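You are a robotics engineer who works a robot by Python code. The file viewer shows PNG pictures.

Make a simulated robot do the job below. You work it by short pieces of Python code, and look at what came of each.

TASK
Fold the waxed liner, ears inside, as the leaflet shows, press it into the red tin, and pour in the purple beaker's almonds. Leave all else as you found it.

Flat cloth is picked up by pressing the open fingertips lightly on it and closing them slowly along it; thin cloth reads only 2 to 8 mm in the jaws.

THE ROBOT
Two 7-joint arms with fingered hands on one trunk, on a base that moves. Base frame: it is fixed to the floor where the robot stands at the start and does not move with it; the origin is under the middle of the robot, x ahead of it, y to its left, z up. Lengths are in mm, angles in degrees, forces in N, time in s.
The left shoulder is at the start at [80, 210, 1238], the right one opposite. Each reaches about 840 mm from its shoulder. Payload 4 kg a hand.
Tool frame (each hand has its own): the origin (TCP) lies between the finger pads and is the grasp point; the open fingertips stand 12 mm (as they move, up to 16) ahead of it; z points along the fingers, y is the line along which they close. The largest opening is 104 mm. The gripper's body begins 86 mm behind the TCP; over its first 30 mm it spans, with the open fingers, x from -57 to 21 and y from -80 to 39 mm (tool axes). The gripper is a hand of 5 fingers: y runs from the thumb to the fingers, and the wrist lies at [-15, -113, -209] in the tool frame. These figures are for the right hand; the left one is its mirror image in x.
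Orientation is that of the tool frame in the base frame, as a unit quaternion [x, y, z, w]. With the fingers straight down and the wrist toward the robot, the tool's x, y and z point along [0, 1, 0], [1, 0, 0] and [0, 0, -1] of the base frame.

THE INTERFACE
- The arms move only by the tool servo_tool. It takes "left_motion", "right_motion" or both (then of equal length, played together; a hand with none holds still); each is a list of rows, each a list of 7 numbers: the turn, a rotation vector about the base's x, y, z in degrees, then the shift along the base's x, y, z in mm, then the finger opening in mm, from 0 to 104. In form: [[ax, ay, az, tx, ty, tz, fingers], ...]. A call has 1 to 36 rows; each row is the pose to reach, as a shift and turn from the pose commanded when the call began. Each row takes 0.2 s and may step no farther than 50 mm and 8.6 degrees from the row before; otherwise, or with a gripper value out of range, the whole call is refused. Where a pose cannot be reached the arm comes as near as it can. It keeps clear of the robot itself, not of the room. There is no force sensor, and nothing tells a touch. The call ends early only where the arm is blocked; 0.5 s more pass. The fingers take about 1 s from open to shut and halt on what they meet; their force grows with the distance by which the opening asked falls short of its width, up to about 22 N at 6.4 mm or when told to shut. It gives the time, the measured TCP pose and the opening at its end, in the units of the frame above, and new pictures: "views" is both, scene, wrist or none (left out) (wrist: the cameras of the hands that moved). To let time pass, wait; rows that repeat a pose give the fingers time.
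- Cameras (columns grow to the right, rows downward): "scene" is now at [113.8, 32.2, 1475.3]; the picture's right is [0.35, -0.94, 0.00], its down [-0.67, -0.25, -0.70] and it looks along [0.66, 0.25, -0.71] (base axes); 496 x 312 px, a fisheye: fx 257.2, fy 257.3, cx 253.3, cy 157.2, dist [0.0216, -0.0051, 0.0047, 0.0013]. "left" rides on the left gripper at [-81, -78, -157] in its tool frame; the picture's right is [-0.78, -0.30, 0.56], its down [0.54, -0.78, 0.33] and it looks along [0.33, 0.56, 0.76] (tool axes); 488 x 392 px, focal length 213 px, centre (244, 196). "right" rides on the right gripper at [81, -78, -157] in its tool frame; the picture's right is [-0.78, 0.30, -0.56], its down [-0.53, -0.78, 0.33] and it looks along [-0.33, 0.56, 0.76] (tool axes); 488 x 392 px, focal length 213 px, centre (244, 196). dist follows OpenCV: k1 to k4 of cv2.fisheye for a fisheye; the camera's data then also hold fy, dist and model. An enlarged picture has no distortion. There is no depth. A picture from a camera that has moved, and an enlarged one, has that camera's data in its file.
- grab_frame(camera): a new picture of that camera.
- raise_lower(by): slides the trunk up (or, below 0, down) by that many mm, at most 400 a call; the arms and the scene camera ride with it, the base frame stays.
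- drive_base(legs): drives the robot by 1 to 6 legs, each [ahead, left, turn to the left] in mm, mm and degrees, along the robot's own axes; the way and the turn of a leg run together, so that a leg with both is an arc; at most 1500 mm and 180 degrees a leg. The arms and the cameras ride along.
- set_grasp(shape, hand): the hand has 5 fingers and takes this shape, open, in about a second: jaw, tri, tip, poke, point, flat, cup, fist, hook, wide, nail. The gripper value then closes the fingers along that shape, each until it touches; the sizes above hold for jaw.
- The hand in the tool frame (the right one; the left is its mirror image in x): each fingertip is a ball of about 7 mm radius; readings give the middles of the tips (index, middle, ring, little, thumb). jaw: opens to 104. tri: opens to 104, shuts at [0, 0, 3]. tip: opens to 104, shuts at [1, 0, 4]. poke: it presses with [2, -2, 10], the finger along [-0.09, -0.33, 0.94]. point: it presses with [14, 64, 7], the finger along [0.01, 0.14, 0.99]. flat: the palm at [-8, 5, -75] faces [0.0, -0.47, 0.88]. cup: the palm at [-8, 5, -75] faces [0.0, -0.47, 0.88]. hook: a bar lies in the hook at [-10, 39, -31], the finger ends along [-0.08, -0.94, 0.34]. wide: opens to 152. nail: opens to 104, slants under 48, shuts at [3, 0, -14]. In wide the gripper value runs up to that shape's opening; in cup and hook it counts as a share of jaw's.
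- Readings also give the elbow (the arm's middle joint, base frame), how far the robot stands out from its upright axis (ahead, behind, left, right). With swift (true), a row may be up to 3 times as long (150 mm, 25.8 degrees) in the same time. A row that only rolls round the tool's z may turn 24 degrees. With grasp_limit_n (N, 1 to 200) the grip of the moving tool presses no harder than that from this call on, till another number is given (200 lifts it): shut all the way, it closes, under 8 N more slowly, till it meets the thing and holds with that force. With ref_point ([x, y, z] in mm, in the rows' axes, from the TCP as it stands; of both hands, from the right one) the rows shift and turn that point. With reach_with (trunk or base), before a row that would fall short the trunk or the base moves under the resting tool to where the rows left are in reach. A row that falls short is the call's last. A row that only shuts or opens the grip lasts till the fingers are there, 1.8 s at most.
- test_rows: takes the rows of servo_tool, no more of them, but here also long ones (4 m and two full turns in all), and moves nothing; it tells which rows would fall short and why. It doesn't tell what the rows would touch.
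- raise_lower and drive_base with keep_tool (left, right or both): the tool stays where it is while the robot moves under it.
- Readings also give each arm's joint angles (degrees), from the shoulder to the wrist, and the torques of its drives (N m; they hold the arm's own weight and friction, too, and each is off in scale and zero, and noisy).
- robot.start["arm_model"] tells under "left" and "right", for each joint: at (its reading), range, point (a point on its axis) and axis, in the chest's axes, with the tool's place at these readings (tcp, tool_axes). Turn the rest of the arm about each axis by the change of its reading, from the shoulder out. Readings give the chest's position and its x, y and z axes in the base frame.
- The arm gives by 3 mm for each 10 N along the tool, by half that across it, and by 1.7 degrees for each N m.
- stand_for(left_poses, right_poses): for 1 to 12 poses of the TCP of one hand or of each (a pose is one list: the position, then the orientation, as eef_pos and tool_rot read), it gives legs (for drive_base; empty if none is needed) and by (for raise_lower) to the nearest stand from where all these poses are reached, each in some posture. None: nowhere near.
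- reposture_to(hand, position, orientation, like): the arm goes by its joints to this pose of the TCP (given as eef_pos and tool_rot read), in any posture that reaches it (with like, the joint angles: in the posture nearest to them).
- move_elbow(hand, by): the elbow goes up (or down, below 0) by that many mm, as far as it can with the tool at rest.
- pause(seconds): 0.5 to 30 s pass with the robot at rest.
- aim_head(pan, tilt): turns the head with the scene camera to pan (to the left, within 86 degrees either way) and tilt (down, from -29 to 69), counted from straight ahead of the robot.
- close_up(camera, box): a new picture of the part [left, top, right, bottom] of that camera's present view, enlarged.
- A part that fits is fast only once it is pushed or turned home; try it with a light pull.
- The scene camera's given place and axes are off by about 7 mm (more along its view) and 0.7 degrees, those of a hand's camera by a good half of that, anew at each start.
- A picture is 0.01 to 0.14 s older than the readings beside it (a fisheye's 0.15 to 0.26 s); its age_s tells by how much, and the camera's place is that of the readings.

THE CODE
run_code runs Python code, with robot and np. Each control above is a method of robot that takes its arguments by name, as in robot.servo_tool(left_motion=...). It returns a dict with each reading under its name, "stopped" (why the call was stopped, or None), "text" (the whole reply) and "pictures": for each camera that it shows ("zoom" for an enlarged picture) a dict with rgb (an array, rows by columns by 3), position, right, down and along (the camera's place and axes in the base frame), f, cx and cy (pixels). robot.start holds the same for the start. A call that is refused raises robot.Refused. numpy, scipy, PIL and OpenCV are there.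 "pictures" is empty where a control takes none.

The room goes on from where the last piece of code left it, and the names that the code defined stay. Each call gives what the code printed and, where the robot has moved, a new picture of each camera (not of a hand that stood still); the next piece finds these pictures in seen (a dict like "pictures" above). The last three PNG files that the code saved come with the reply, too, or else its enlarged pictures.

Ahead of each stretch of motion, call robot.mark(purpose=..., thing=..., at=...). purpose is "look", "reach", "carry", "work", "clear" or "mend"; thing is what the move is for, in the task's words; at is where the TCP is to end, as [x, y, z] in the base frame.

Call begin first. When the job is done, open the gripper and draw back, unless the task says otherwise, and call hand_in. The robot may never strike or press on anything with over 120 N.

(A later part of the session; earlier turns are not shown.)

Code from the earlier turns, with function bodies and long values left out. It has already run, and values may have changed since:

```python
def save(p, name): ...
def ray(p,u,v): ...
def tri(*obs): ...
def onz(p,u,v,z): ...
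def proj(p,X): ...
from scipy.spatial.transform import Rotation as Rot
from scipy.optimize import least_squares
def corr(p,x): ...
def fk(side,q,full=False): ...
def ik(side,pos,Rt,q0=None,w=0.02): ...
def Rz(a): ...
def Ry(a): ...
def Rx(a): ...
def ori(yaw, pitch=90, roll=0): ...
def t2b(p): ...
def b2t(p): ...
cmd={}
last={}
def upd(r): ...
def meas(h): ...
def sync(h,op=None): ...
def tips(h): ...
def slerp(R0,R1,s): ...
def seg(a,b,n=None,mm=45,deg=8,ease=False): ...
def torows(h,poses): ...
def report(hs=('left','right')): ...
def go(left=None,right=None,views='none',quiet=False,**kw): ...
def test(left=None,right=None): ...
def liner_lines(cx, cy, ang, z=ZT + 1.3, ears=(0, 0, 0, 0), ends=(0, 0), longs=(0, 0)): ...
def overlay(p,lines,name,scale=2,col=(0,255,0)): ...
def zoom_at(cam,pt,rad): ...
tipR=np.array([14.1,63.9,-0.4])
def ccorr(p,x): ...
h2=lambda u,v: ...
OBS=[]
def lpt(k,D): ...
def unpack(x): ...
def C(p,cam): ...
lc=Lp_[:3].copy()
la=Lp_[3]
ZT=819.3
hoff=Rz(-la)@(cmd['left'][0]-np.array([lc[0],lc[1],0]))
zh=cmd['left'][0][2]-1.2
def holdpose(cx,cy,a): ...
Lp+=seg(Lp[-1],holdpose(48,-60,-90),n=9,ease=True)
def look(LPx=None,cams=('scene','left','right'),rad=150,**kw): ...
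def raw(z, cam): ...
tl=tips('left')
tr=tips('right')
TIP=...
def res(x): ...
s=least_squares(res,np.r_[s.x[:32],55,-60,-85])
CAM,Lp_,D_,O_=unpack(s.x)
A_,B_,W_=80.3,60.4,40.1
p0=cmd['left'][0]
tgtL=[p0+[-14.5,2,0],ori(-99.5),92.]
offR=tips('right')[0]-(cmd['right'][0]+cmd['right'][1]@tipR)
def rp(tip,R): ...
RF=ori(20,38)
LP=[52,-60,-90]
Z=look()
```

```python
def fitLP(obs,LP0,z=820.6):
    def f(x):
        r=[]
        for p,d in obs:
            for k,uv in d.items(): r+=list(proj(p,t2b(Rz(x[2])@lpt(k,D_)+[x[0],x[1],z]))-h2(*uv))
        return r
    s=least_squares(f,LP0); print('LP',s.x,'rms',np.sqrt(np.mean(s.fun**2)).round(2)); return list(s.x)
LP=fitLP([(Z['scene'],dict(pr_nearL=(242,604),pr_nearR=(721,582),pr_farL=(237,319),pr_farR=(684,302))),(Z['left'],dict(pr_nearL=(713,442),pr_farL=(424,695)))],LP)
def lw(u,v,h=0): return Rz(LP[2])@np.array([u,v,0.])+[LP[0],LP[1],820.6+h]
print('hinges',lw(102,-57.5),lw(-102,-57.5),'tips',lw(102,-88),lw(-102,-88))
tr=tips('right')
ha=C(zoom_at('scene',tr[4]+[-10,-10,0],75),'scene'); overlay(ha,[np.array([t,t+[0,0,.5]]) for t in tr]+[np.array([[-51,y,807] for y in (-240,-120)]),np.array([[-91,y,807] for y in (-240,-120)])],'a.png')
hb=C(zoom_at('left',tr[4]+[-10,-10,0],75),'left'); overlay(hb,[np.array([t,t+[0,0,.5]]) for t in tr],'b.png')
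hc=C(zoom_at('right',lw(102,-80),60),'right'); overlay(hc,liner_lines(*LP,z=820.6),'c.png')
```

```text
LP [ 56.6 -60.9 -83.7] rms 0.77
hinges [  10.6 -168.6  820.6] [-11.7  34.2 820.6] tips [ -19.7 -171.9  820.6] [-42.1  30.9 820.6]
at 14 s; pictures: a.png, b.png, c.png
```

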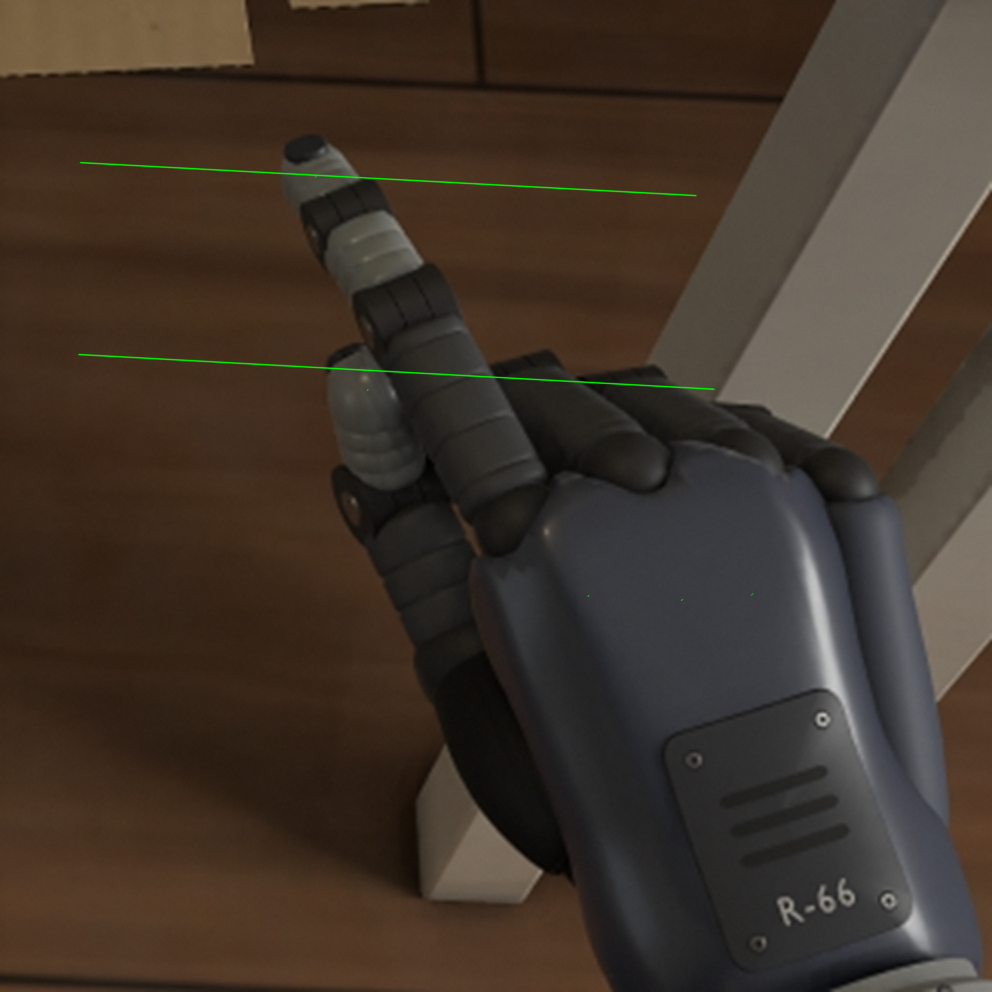

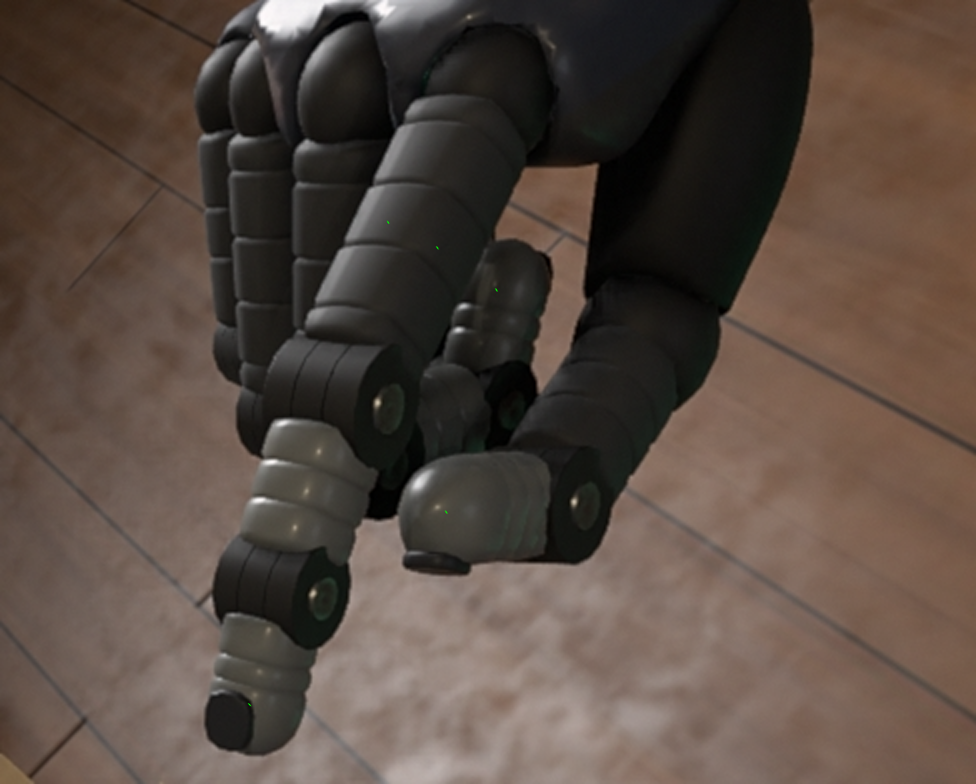

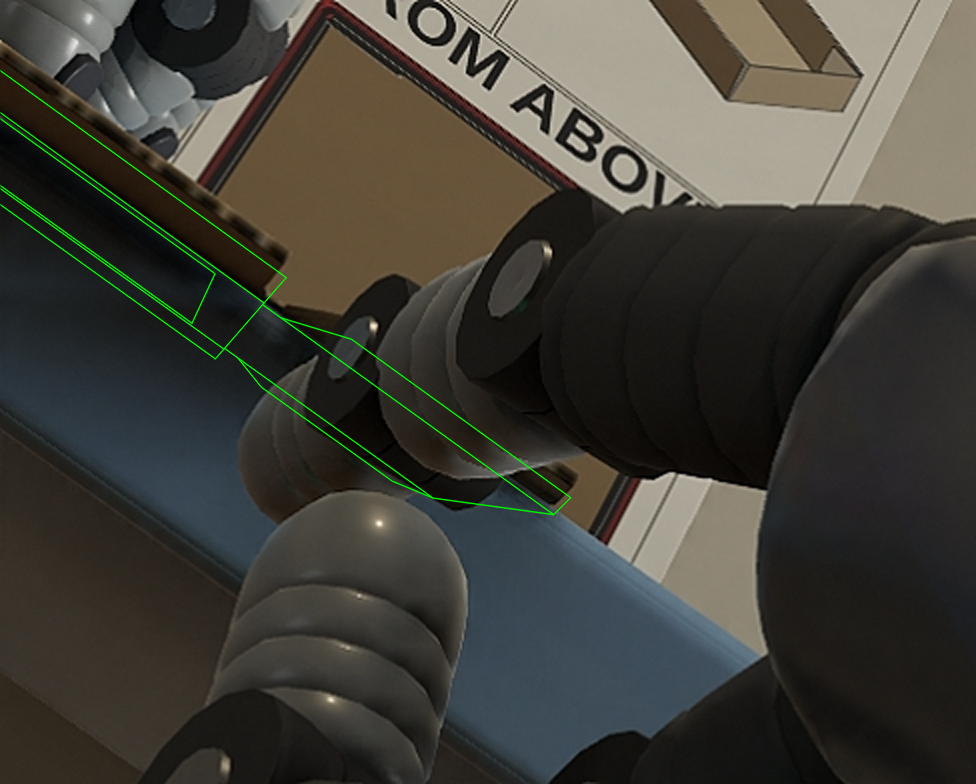

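```python
offR=tips('right')[0]-(cmd['right'][0]+cmd['right'][1]@tipR); print(offR)
def arcpt(H,out,th,rho,r=9.):
    t=np.radians(th);out=np.array(out,float);up=np.array([0,0,1.])
    return H+rho*(out*np.cos(t)+up*np.sin(t))+r*(out*np.sin(t)-up*np.cos(t))
def ear_arc(H,out,yaw,thmax,rho0=25,p0=40,p1=60):
    ths=[t for t in (-10,10,30,50,70,90,105,120,135) if t<thmax-5]+[thmax]
    return [rp(arcpt(H,out,t,np.interp(t,[0,60],[rho0,21])),ori(yaw,np.interp(t,[0,90],[p0,p1]))) for t in ths]
H=lw(103,-57.5,-0.6); out=Rz(LP[2])@np.array([0,-1,0])
arc=ear_arc(H,out,20,115)
robot.mark(purpose='work',thing='ear of the waxed liner',at=list(t2b(arc[-1][0])))
Rp=seg(cmd['right'],arc[0],n=2)+arc[1:]
r=go(right=Rp); report(['left'])
Z=look(ears=(0,115,0,0))
```

```text
[-1.1 -0.6 -0.8]
t 17.7
right pos [ -35.6 -203.   810.7] err [-1.1 -2.1 -0.7] rot err [ 0.1 -0.1  0.2] open 96.0 q [-20.4, -23.2, 14.2, 102.2, -129.4, 18.2, 131.0] tau [1.85, 2.6, 0.33, 9.4, 0.31, -1.09, 0.19]
   tips [[10.1, -171.7, 842.0], [-65.1, -223.7, 856.4], [-64.4, -240.6, 859.9], [-62.4, -253.2, 862.5], [-30.2, -181.8, 849.0]]
left pos [ 28.3 -58.3 832.5] err [ 0.9 -1.8  6.3] rot err [-0.9 -0.2  0.3] open 90.5 q [2.4, 38.3, -24.9, 60.4, 52.4, -88.1, -78.8] tau [0.13, 6.29, -0.47, 3.42, -0.31, -0.53, -0.02]
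   tips [[13.9, -109.6, 829.2], [30.7, -112.5, 828.8], [46.4, -115.2, 833.6], [61.7, -116.6, 849.5], [37.5, -4.9, 829.1]]
at 18 s; pictures: scene, right, a.png, b.png, c.png
```

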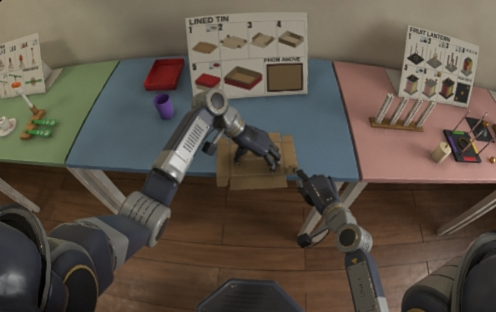

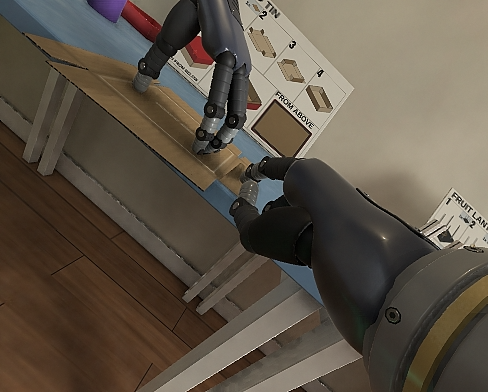

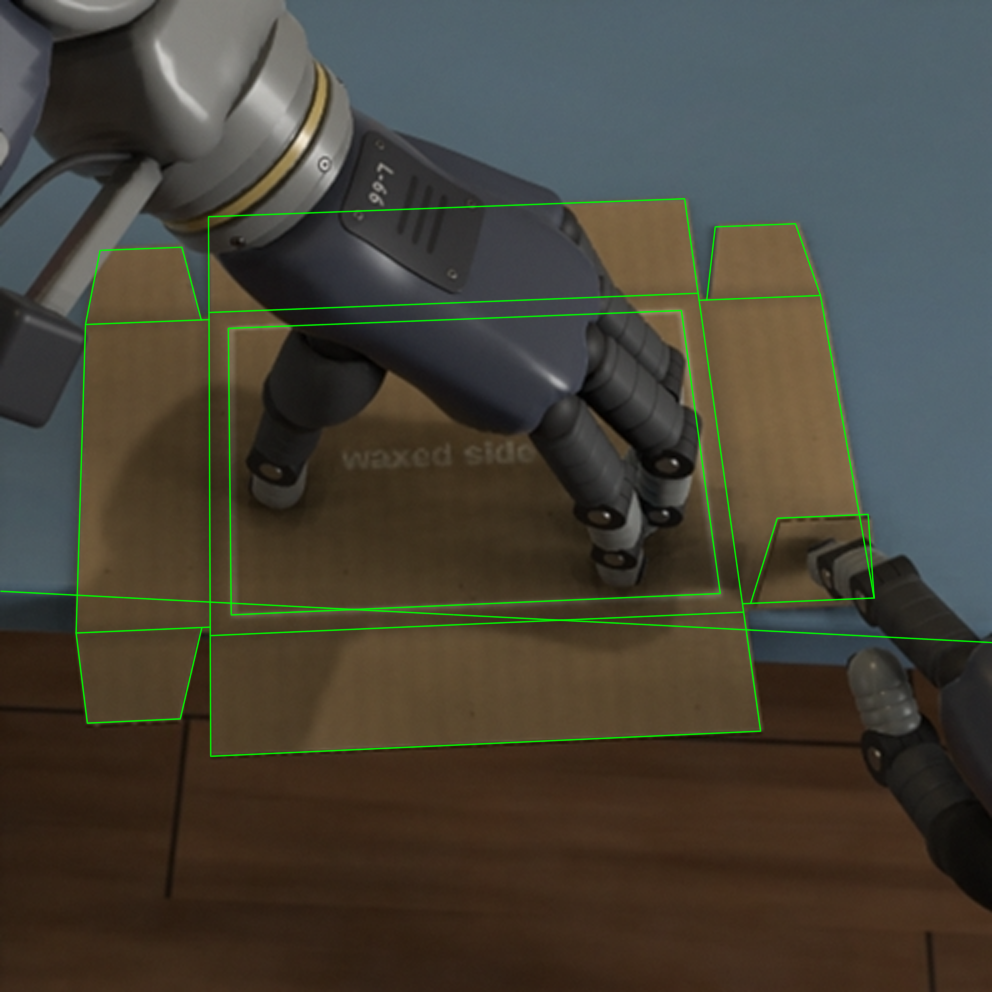

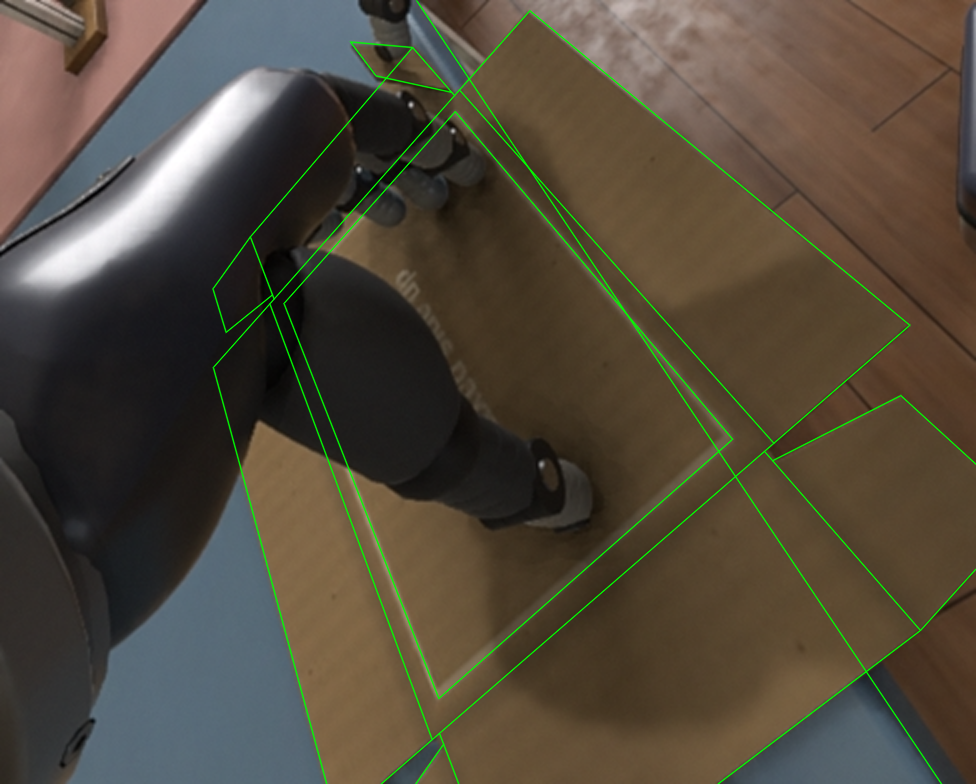

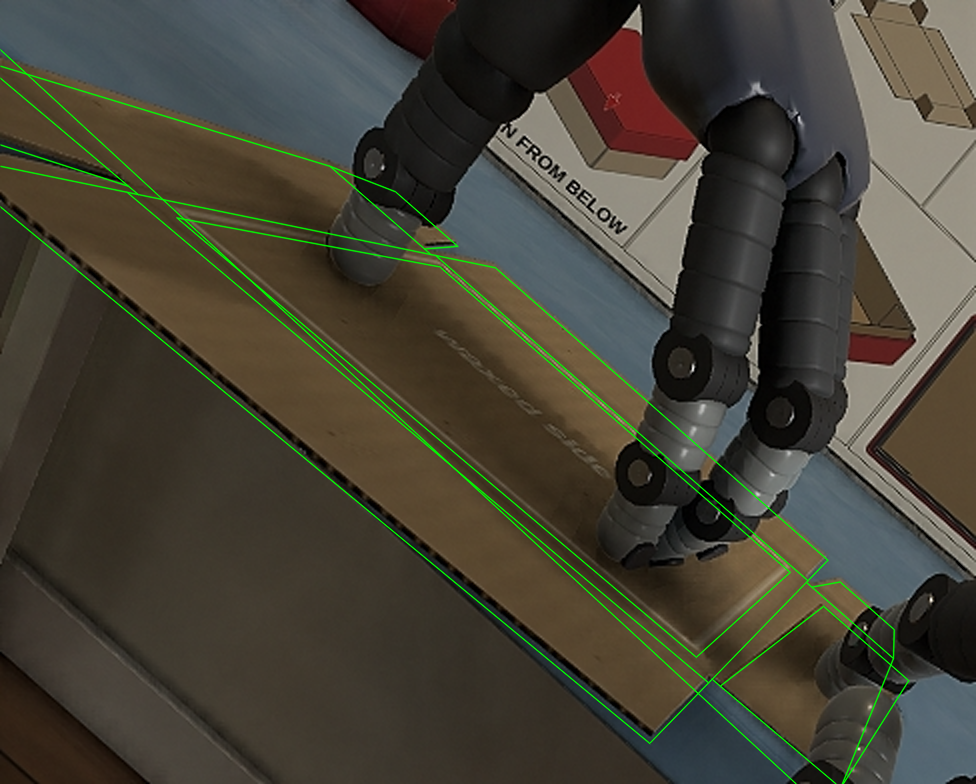

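```python
offR=tips('right')[0]-(cmd['right'][0]+cmd['right'][1]@tipR); print(offR)
tgt=rp([-30,-170,852],ori(18,58))
robot.mark(purpose='clear',thing='ear of the waxed liner',at=list(t2b(tgt[0])))
r=go(right=seg(cmd['right'],tgt,n=2))
def lookat(pt,rad,cams=('scene','left','right'),lines=None):
    Z={}
    for cam,nm in zip(cams,('a.png','b.png','c.png')):
        z=C(zoom_at(cam,pt,rad),cam); Z[cam]=z; overlay(z,lines or [],nm)
    return Z
Z=lookat(H+[0,0,10],55,lines=liner_lines(*LP,z=820.6,ears=(0,90,0,0)))
```

```text
[-2.4 -2.9 -1.7]
t 18.7
right pos [ -74.9 -199.8  819.5] err [-0.4 -2.6  0. ] rot err [ 0.1 -0.   0.3] open 96.0 q [-20.0, -32.4, 9.2, 107.2, -127.4, 9.2, 130.3] tau [1.01, 0.32, 0.73, 9.28, 0.24, -0.94, 0.08]
   tips [[-29.0, -170.9, 852.5], [-106.5, -220.0, 864.0], [-106.5, -237.0, 867.3], [-105.0, -249.6, 869.8], [-70.1, -179.2, 858.2]]
at 19 s; pictures: scene, right, a.png, b.png, c.png
```

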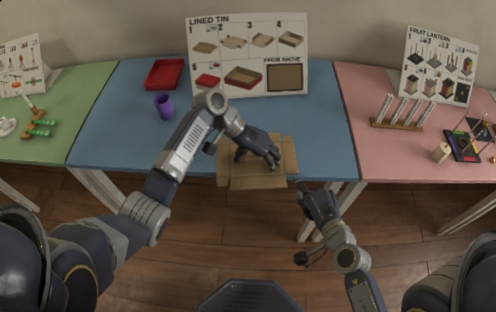

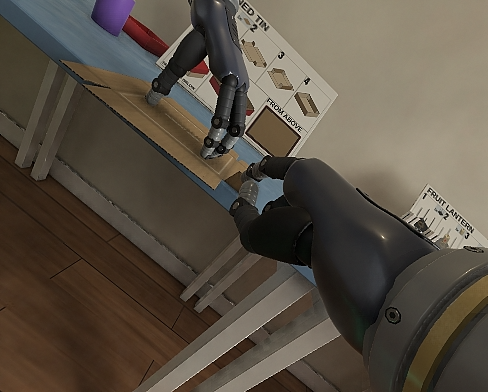

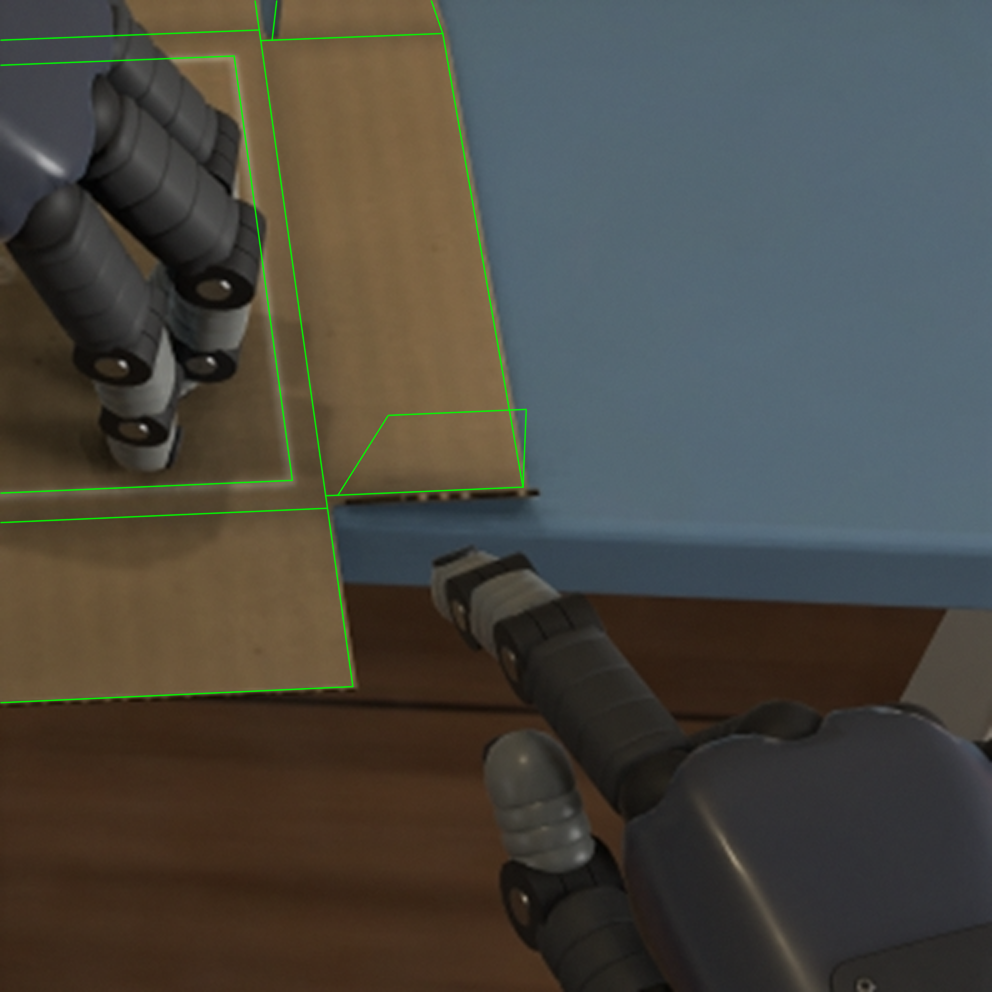

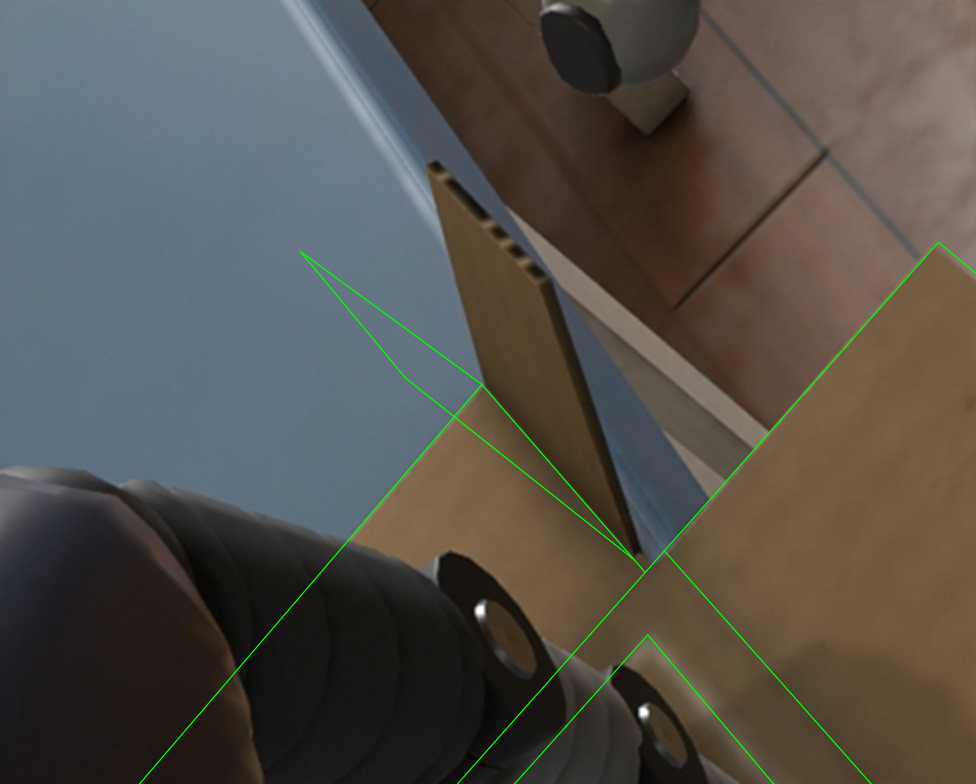

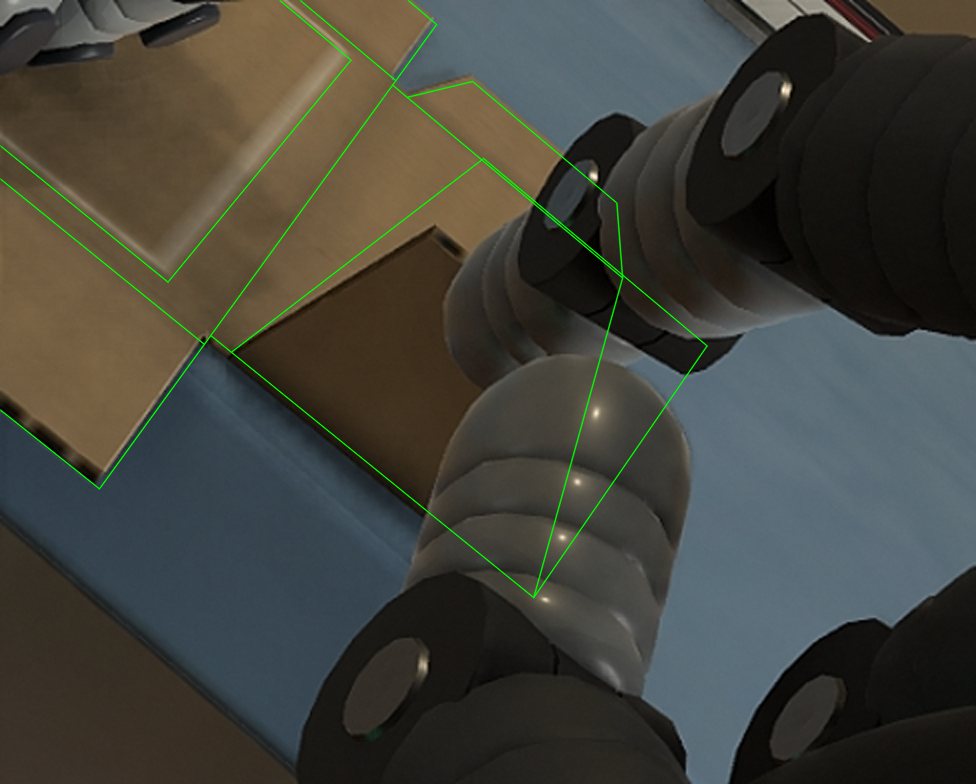

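```python
def earpt(su,sv,e,which,wall=0):
    r_,l={'in':(9.3,30.9),'out':(36.3,30.9)}[which];e=np.radians(e);a=np.radians(wall)
    h=l*np.sin(e);v=sv*(57.5+l*np.cos(e))
    return lw(su*(A_+r_*np.cos(a)-h*np.sin(a)),v,r_*np.sin(a)+h*np.cos(a))
def fit_ear(su,sv,obs):
    f=lambda x:np.concatenate([proj(p,t2b(earpt(su,sv,x[0],w)))-h2(*uv) for p,w,uv in obs])
    s=least_squares(f,[70.]);print('ear',s.x,s.fun);return s.x[0]
fit_ear(1,-1,[(Z['left'],'out',(427,165)),(Z['left'],'in',(540,284)),(Z['right'],'in',(434,228)),(Z['scene'],'out',(539,492))])
offR=np.array([-1.,-2.8,-1])
def over(H,out,yaw,ths,p=62): return [rp(arcpt(H,out,t,21,r=np.interp(t,[100,140],[9,8])),ori(yaw,p)) for t in ths]
arc=over(H,out,18,(75,100,120,137,150,150),p=61)
robot.mark(purpose='work',thing='ear of the waxed liner',at=list(t2b(arc[-1][0])))
r=go(right=arc)
Z=lookat(H+[0,0,10],55,cams=('scene',),lines=liner_lines(*LP,z=820.6,ears=(0,150,0,0)))
tgt=rp([-32,-168,856],ori(17,60))
robot.mark(purpose='clear',thing='ear of the waxed liner',at=list(t2b(tgt[0])))
r=go(right=[rp(H+[8,0,33],ori(18,61))]+seg(rp(H+[8,0,33],ori(18,61)),tgt,n=2))
zs_=Z['scene']; Z=lookat(H+[0,0,10],55,cams=('scene','left'),lines=liner_lines(*LP,z=820.6,ears=(0,90,0,0)))
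overlay(zs_,liner_lines(*LP,z=820.6,ears=(0,150,0,0)),'c.png')
```

```text
ear [60.2] [-2.5 -6.9 -2.2 -7.   2.8  2.1 -1.2 -2.9]
t 20.1
right pos [ -24.2 -197.3  806.5] err [-1.4 -1.4 -0.6] rot err [0.1 0.2 0.4] open 0.2 q [-7.9, -19.8, 4.5, 100.9, -137.2, 20.9, 134.6] tau [2.0, 3.57, -0.05, 9.35, 0.25, -1.0, 0.19]
   tips [[23.6, -167.0, 837.7], [-53.3, -216.8, 852.9], [-53.1, -233.7, 856.5], [-51.4, -246.3, 859.2], [-17.3, -176.0, 844.6]]
t 21.1
right pos [ -82.9 -195.6  823.8] err [-3.2 -0.8 -0.9] rot err [-0.2  0.1  0.2] open 96.2 q [-9.0, -32.6, 2.3, 109.8, -136.9, 14.2, 134.8] tau [1.06, 0.69, 0.24, 9.35, 0.31, -1.06, 0.11]
   tips [[-35.0, -166.4, 855.9], [-113.3, -214.5, 869.7], [-113.5, -231.4, 873.3], [-112.1, -244.0, 876.0], [-76.3, -174.5, 862.0]]
at 21 s; pictures: scene, right, a.png, b.png, c.png
```

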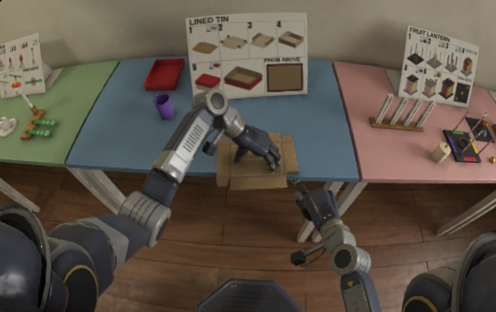

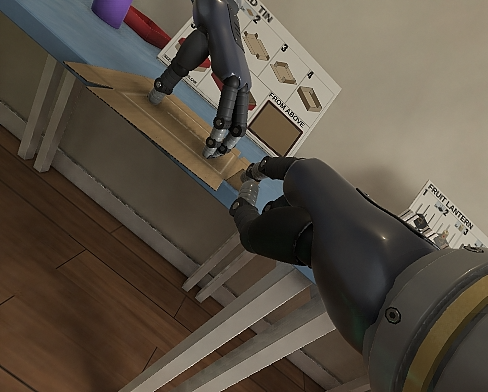

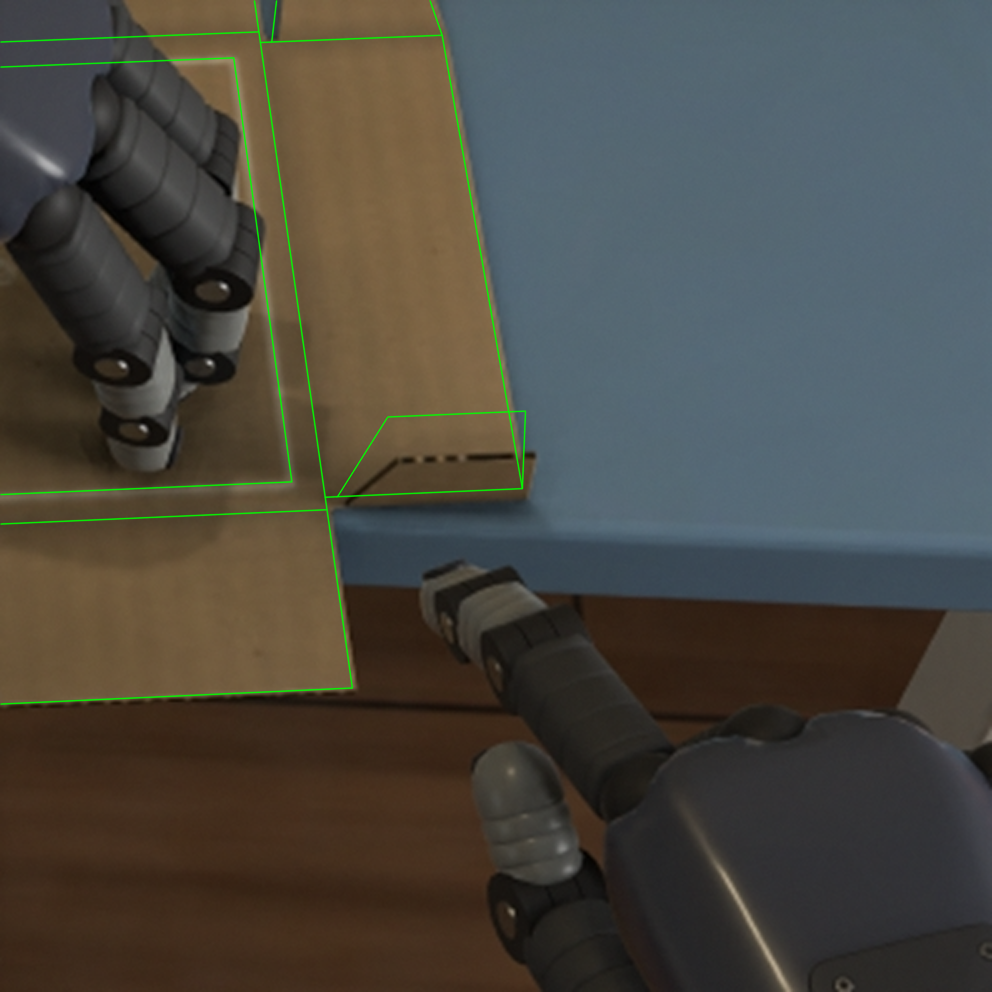

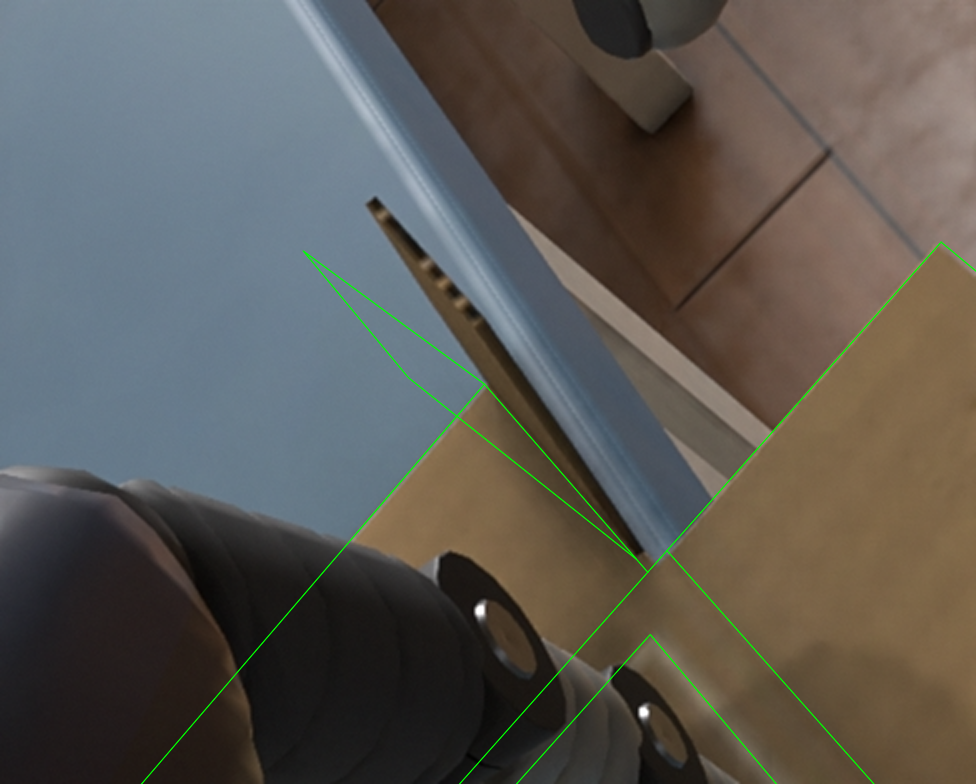

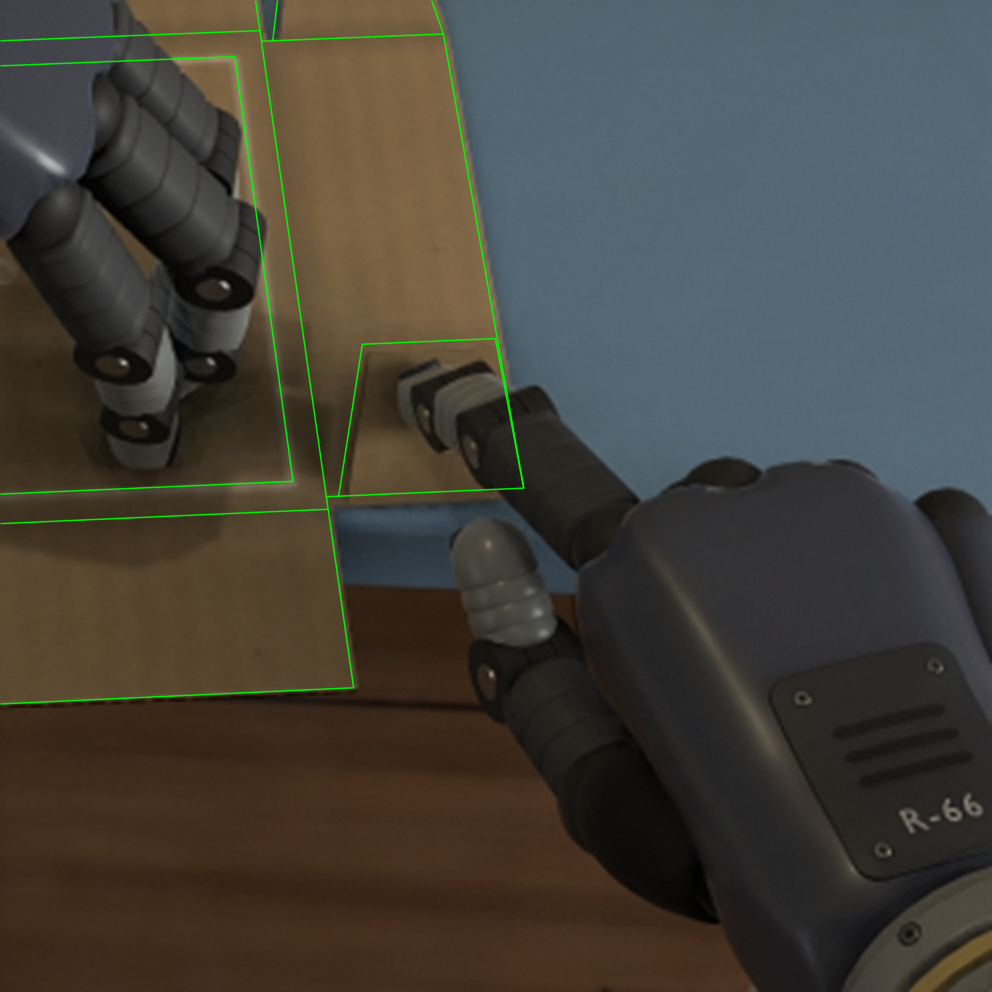

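```python
offR=np.array([-2.,-1.5,-1])
def ear_full(H,out,yaw,thmax=155,rho0=24):
    ths=[-10,12,35,58,80,102,122,140,thmax,thmax]
    return [rp(arcpt(H,out,t,np.interp(t,[0,60],[rho0,21]),r=np.interp(t,[100,140],[9,8])),ori(yaw,np.interp(t,[0,100],[42,62]))) for t in ths]
H=lw(-104,-57.5,-0.6); out=Rz(LP[2])@np.array([0,-1,0])
arc=ear_full(H,out,17)
w1=rp([-66,-110,850],ori(17,56)); w2=rp([-72,0,828],ori(17,47)); w3=rp(H+out*50+[0,0,-14],ori(17,42))
Rp=seg(cmd['right'],w1,n=2)+seg(w1,w2,n=3)+seg(w2,w3,n=1)+seg(w3,arc[0],n=2)
test(right=Rp+arc[1:])
robot.mark(purpose='reach',thing='ear of the waxed liner',at=list(t2b(arc[0][0])))
r=go(right=Rp)
Z=lookat(H+[-15,0,0],70,lines=liner_lines(*LP,z=820.6,ears=(0,75,0,0)))
```

```text
every row is in reach
right fingertips at the last pose, as now bent (base frame): [[554.0, 265.0, 836.0], [500.0, 191.0, 854.0], [506.0, 176.0, 858.0], [512.0, 165.0, 861.0], [519.0, 242.0, 845.0]]
t 23.0
right pos [-69.2   8.5 759.6] err [-0.8 -0.9 -0.6] rot err [ 0.1  0.1 -0.1] open 96.2 q [8.3, -10.6, -55.6, 66.4, -129.7, -40.8, 130.6] tau [1.72, 1.92, -0.33, 8.84, -0.65, -1.01, 0.13]
   tips [[-33.3, 33.6, 807.0], [-111.6, -14.1, 792.4], [-112.7, -31.3, 794.2], [-112.1, -44.1, 795.9], [-74.4, 25.7, 799.9]]
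at 23 s; pictures: scene, right, a.png, b.png, c.png
```

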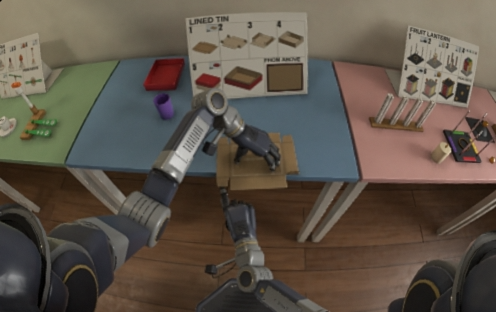

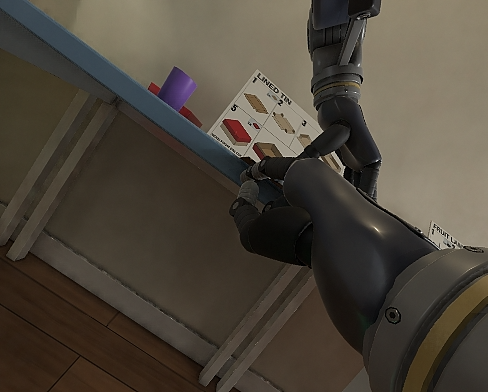

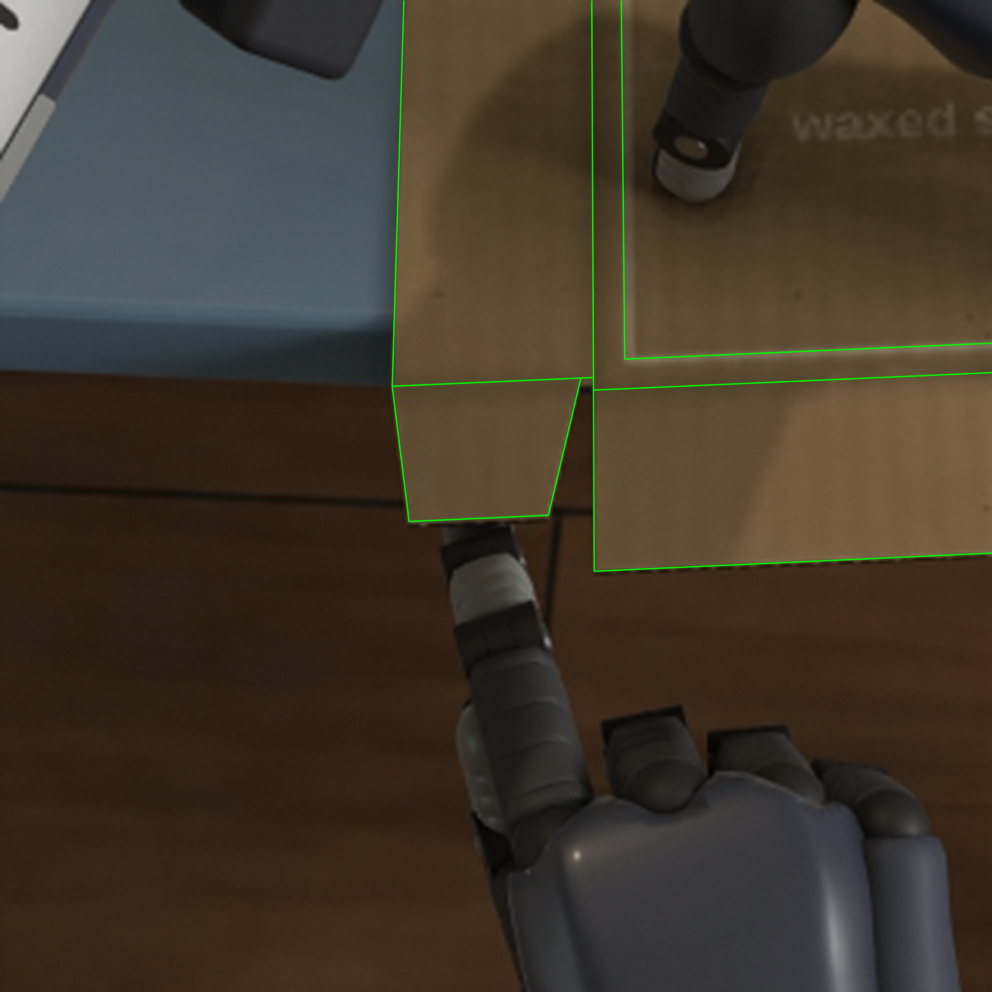

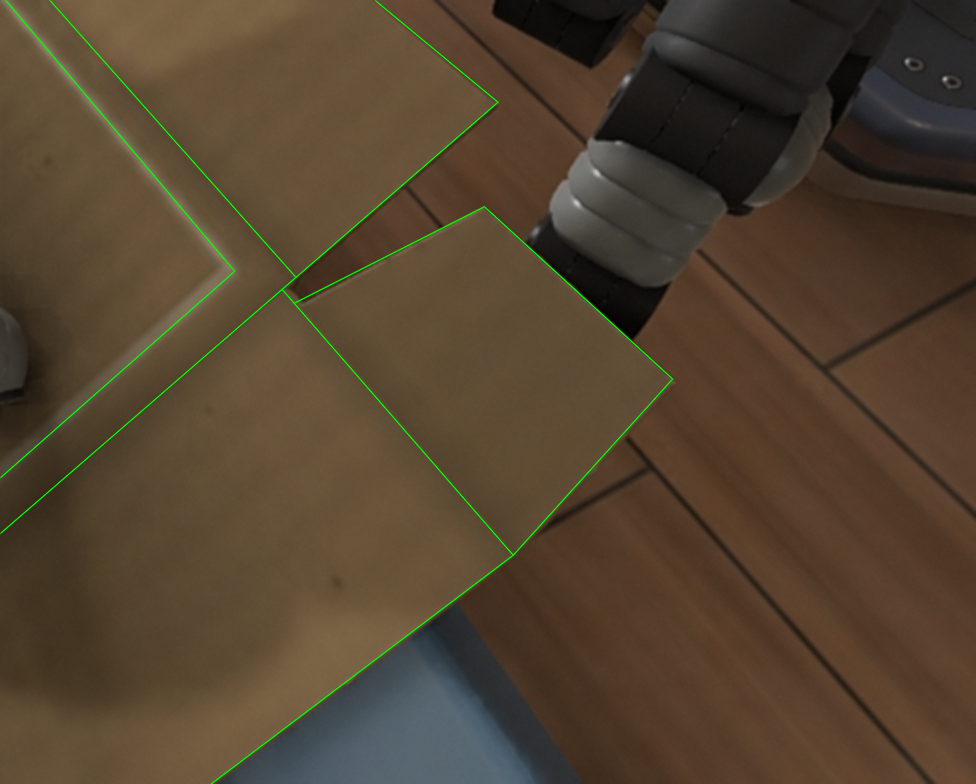

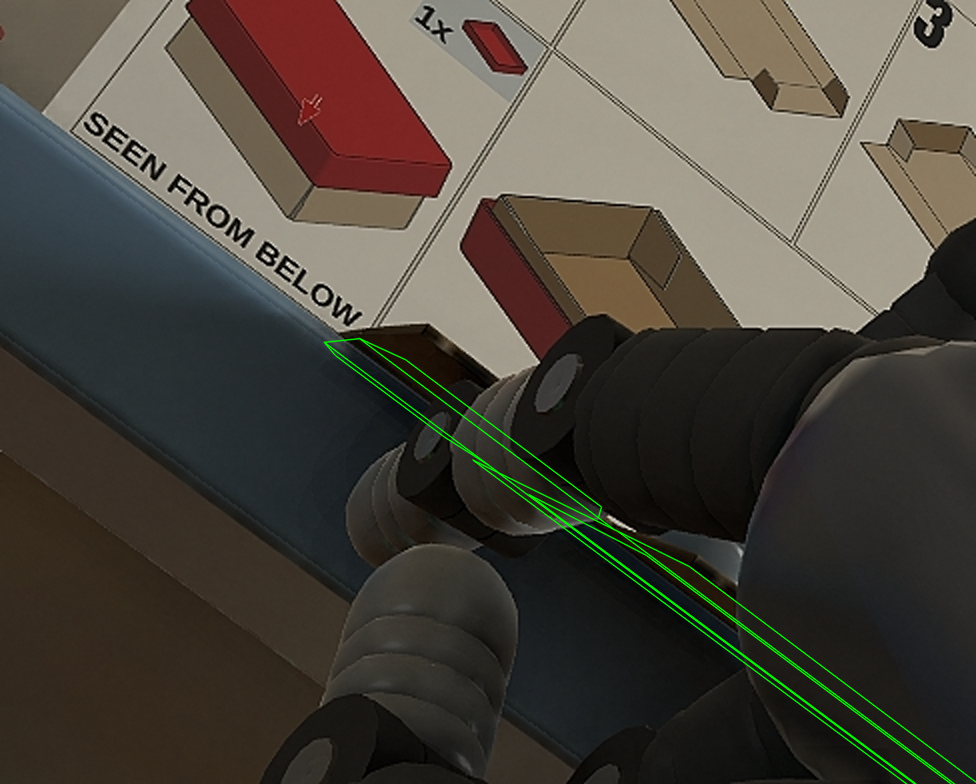

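```python
robot.mark(purpose='work',thing='ear of the waxed liner',at=list(t2b(arc[-1][0])))
r=go(right=arc[1:])
zs_=lookat(H+[0,0,10],70,cams=('scene',))['scene']
tgt=rp(H+[-40,-8,45],ori(17,62))
robot.mark(purpose='clear',thing='ear of the waxed liner',at=list(t2b(tgt[0])))
w=rp(H+[6,0,35],ori(17,62))
r=go(right=[w]+seg(w,tgt,n=2))
Z=look(cams=('scene','left'),ears=(0,75,0,78))
overlay(zs_,liner_lines(*LP,z=820.6,ears=(0,75,0,155)),'c.png')
```

```text
t 25.8
right pos [-45.    8.8 806.6] err [-1.  -0.6 -0.2] rot err [ 0.1 -0.1  0.3] open 0.0 q [13.2, -6.4, -60.4, 88.7, -57.4, -35.5, 59.8] tau [1.13, 3.41, -0.21, 9.01, -0.58, 0.42, 0.13]
   tips [[4.5, 38.2, 837.7], [-74.0, -9.9, 853.5], [-74.0, -26.8, 857.2], [-72.5, -39.4, 859.9], [-37.3, 30.1, 844.5]]
t 27.0
right pos [-101.7   -0.   836.8] err [-2.1  0.2  1.2] rot err [-0.  -0.1  0.3] open 0.0 q [8.9, -20.9, -53.3, 100.2, -62.7, -33.5, 52.4] tau [2.29, 0.68, -1.31, 8.64, -0.47, 0.53, 0.15]
   tips [[-52.9, 29.3, 866.1], [-130.7, -18.6, 883.7], [-130.7, -35.5, 887.5], [-129.2, -48.2, 890.2], [-94.0, 21.4, 874.6]]
at 27 s; pictures: scene, right, a.png, b.png, c.png
```

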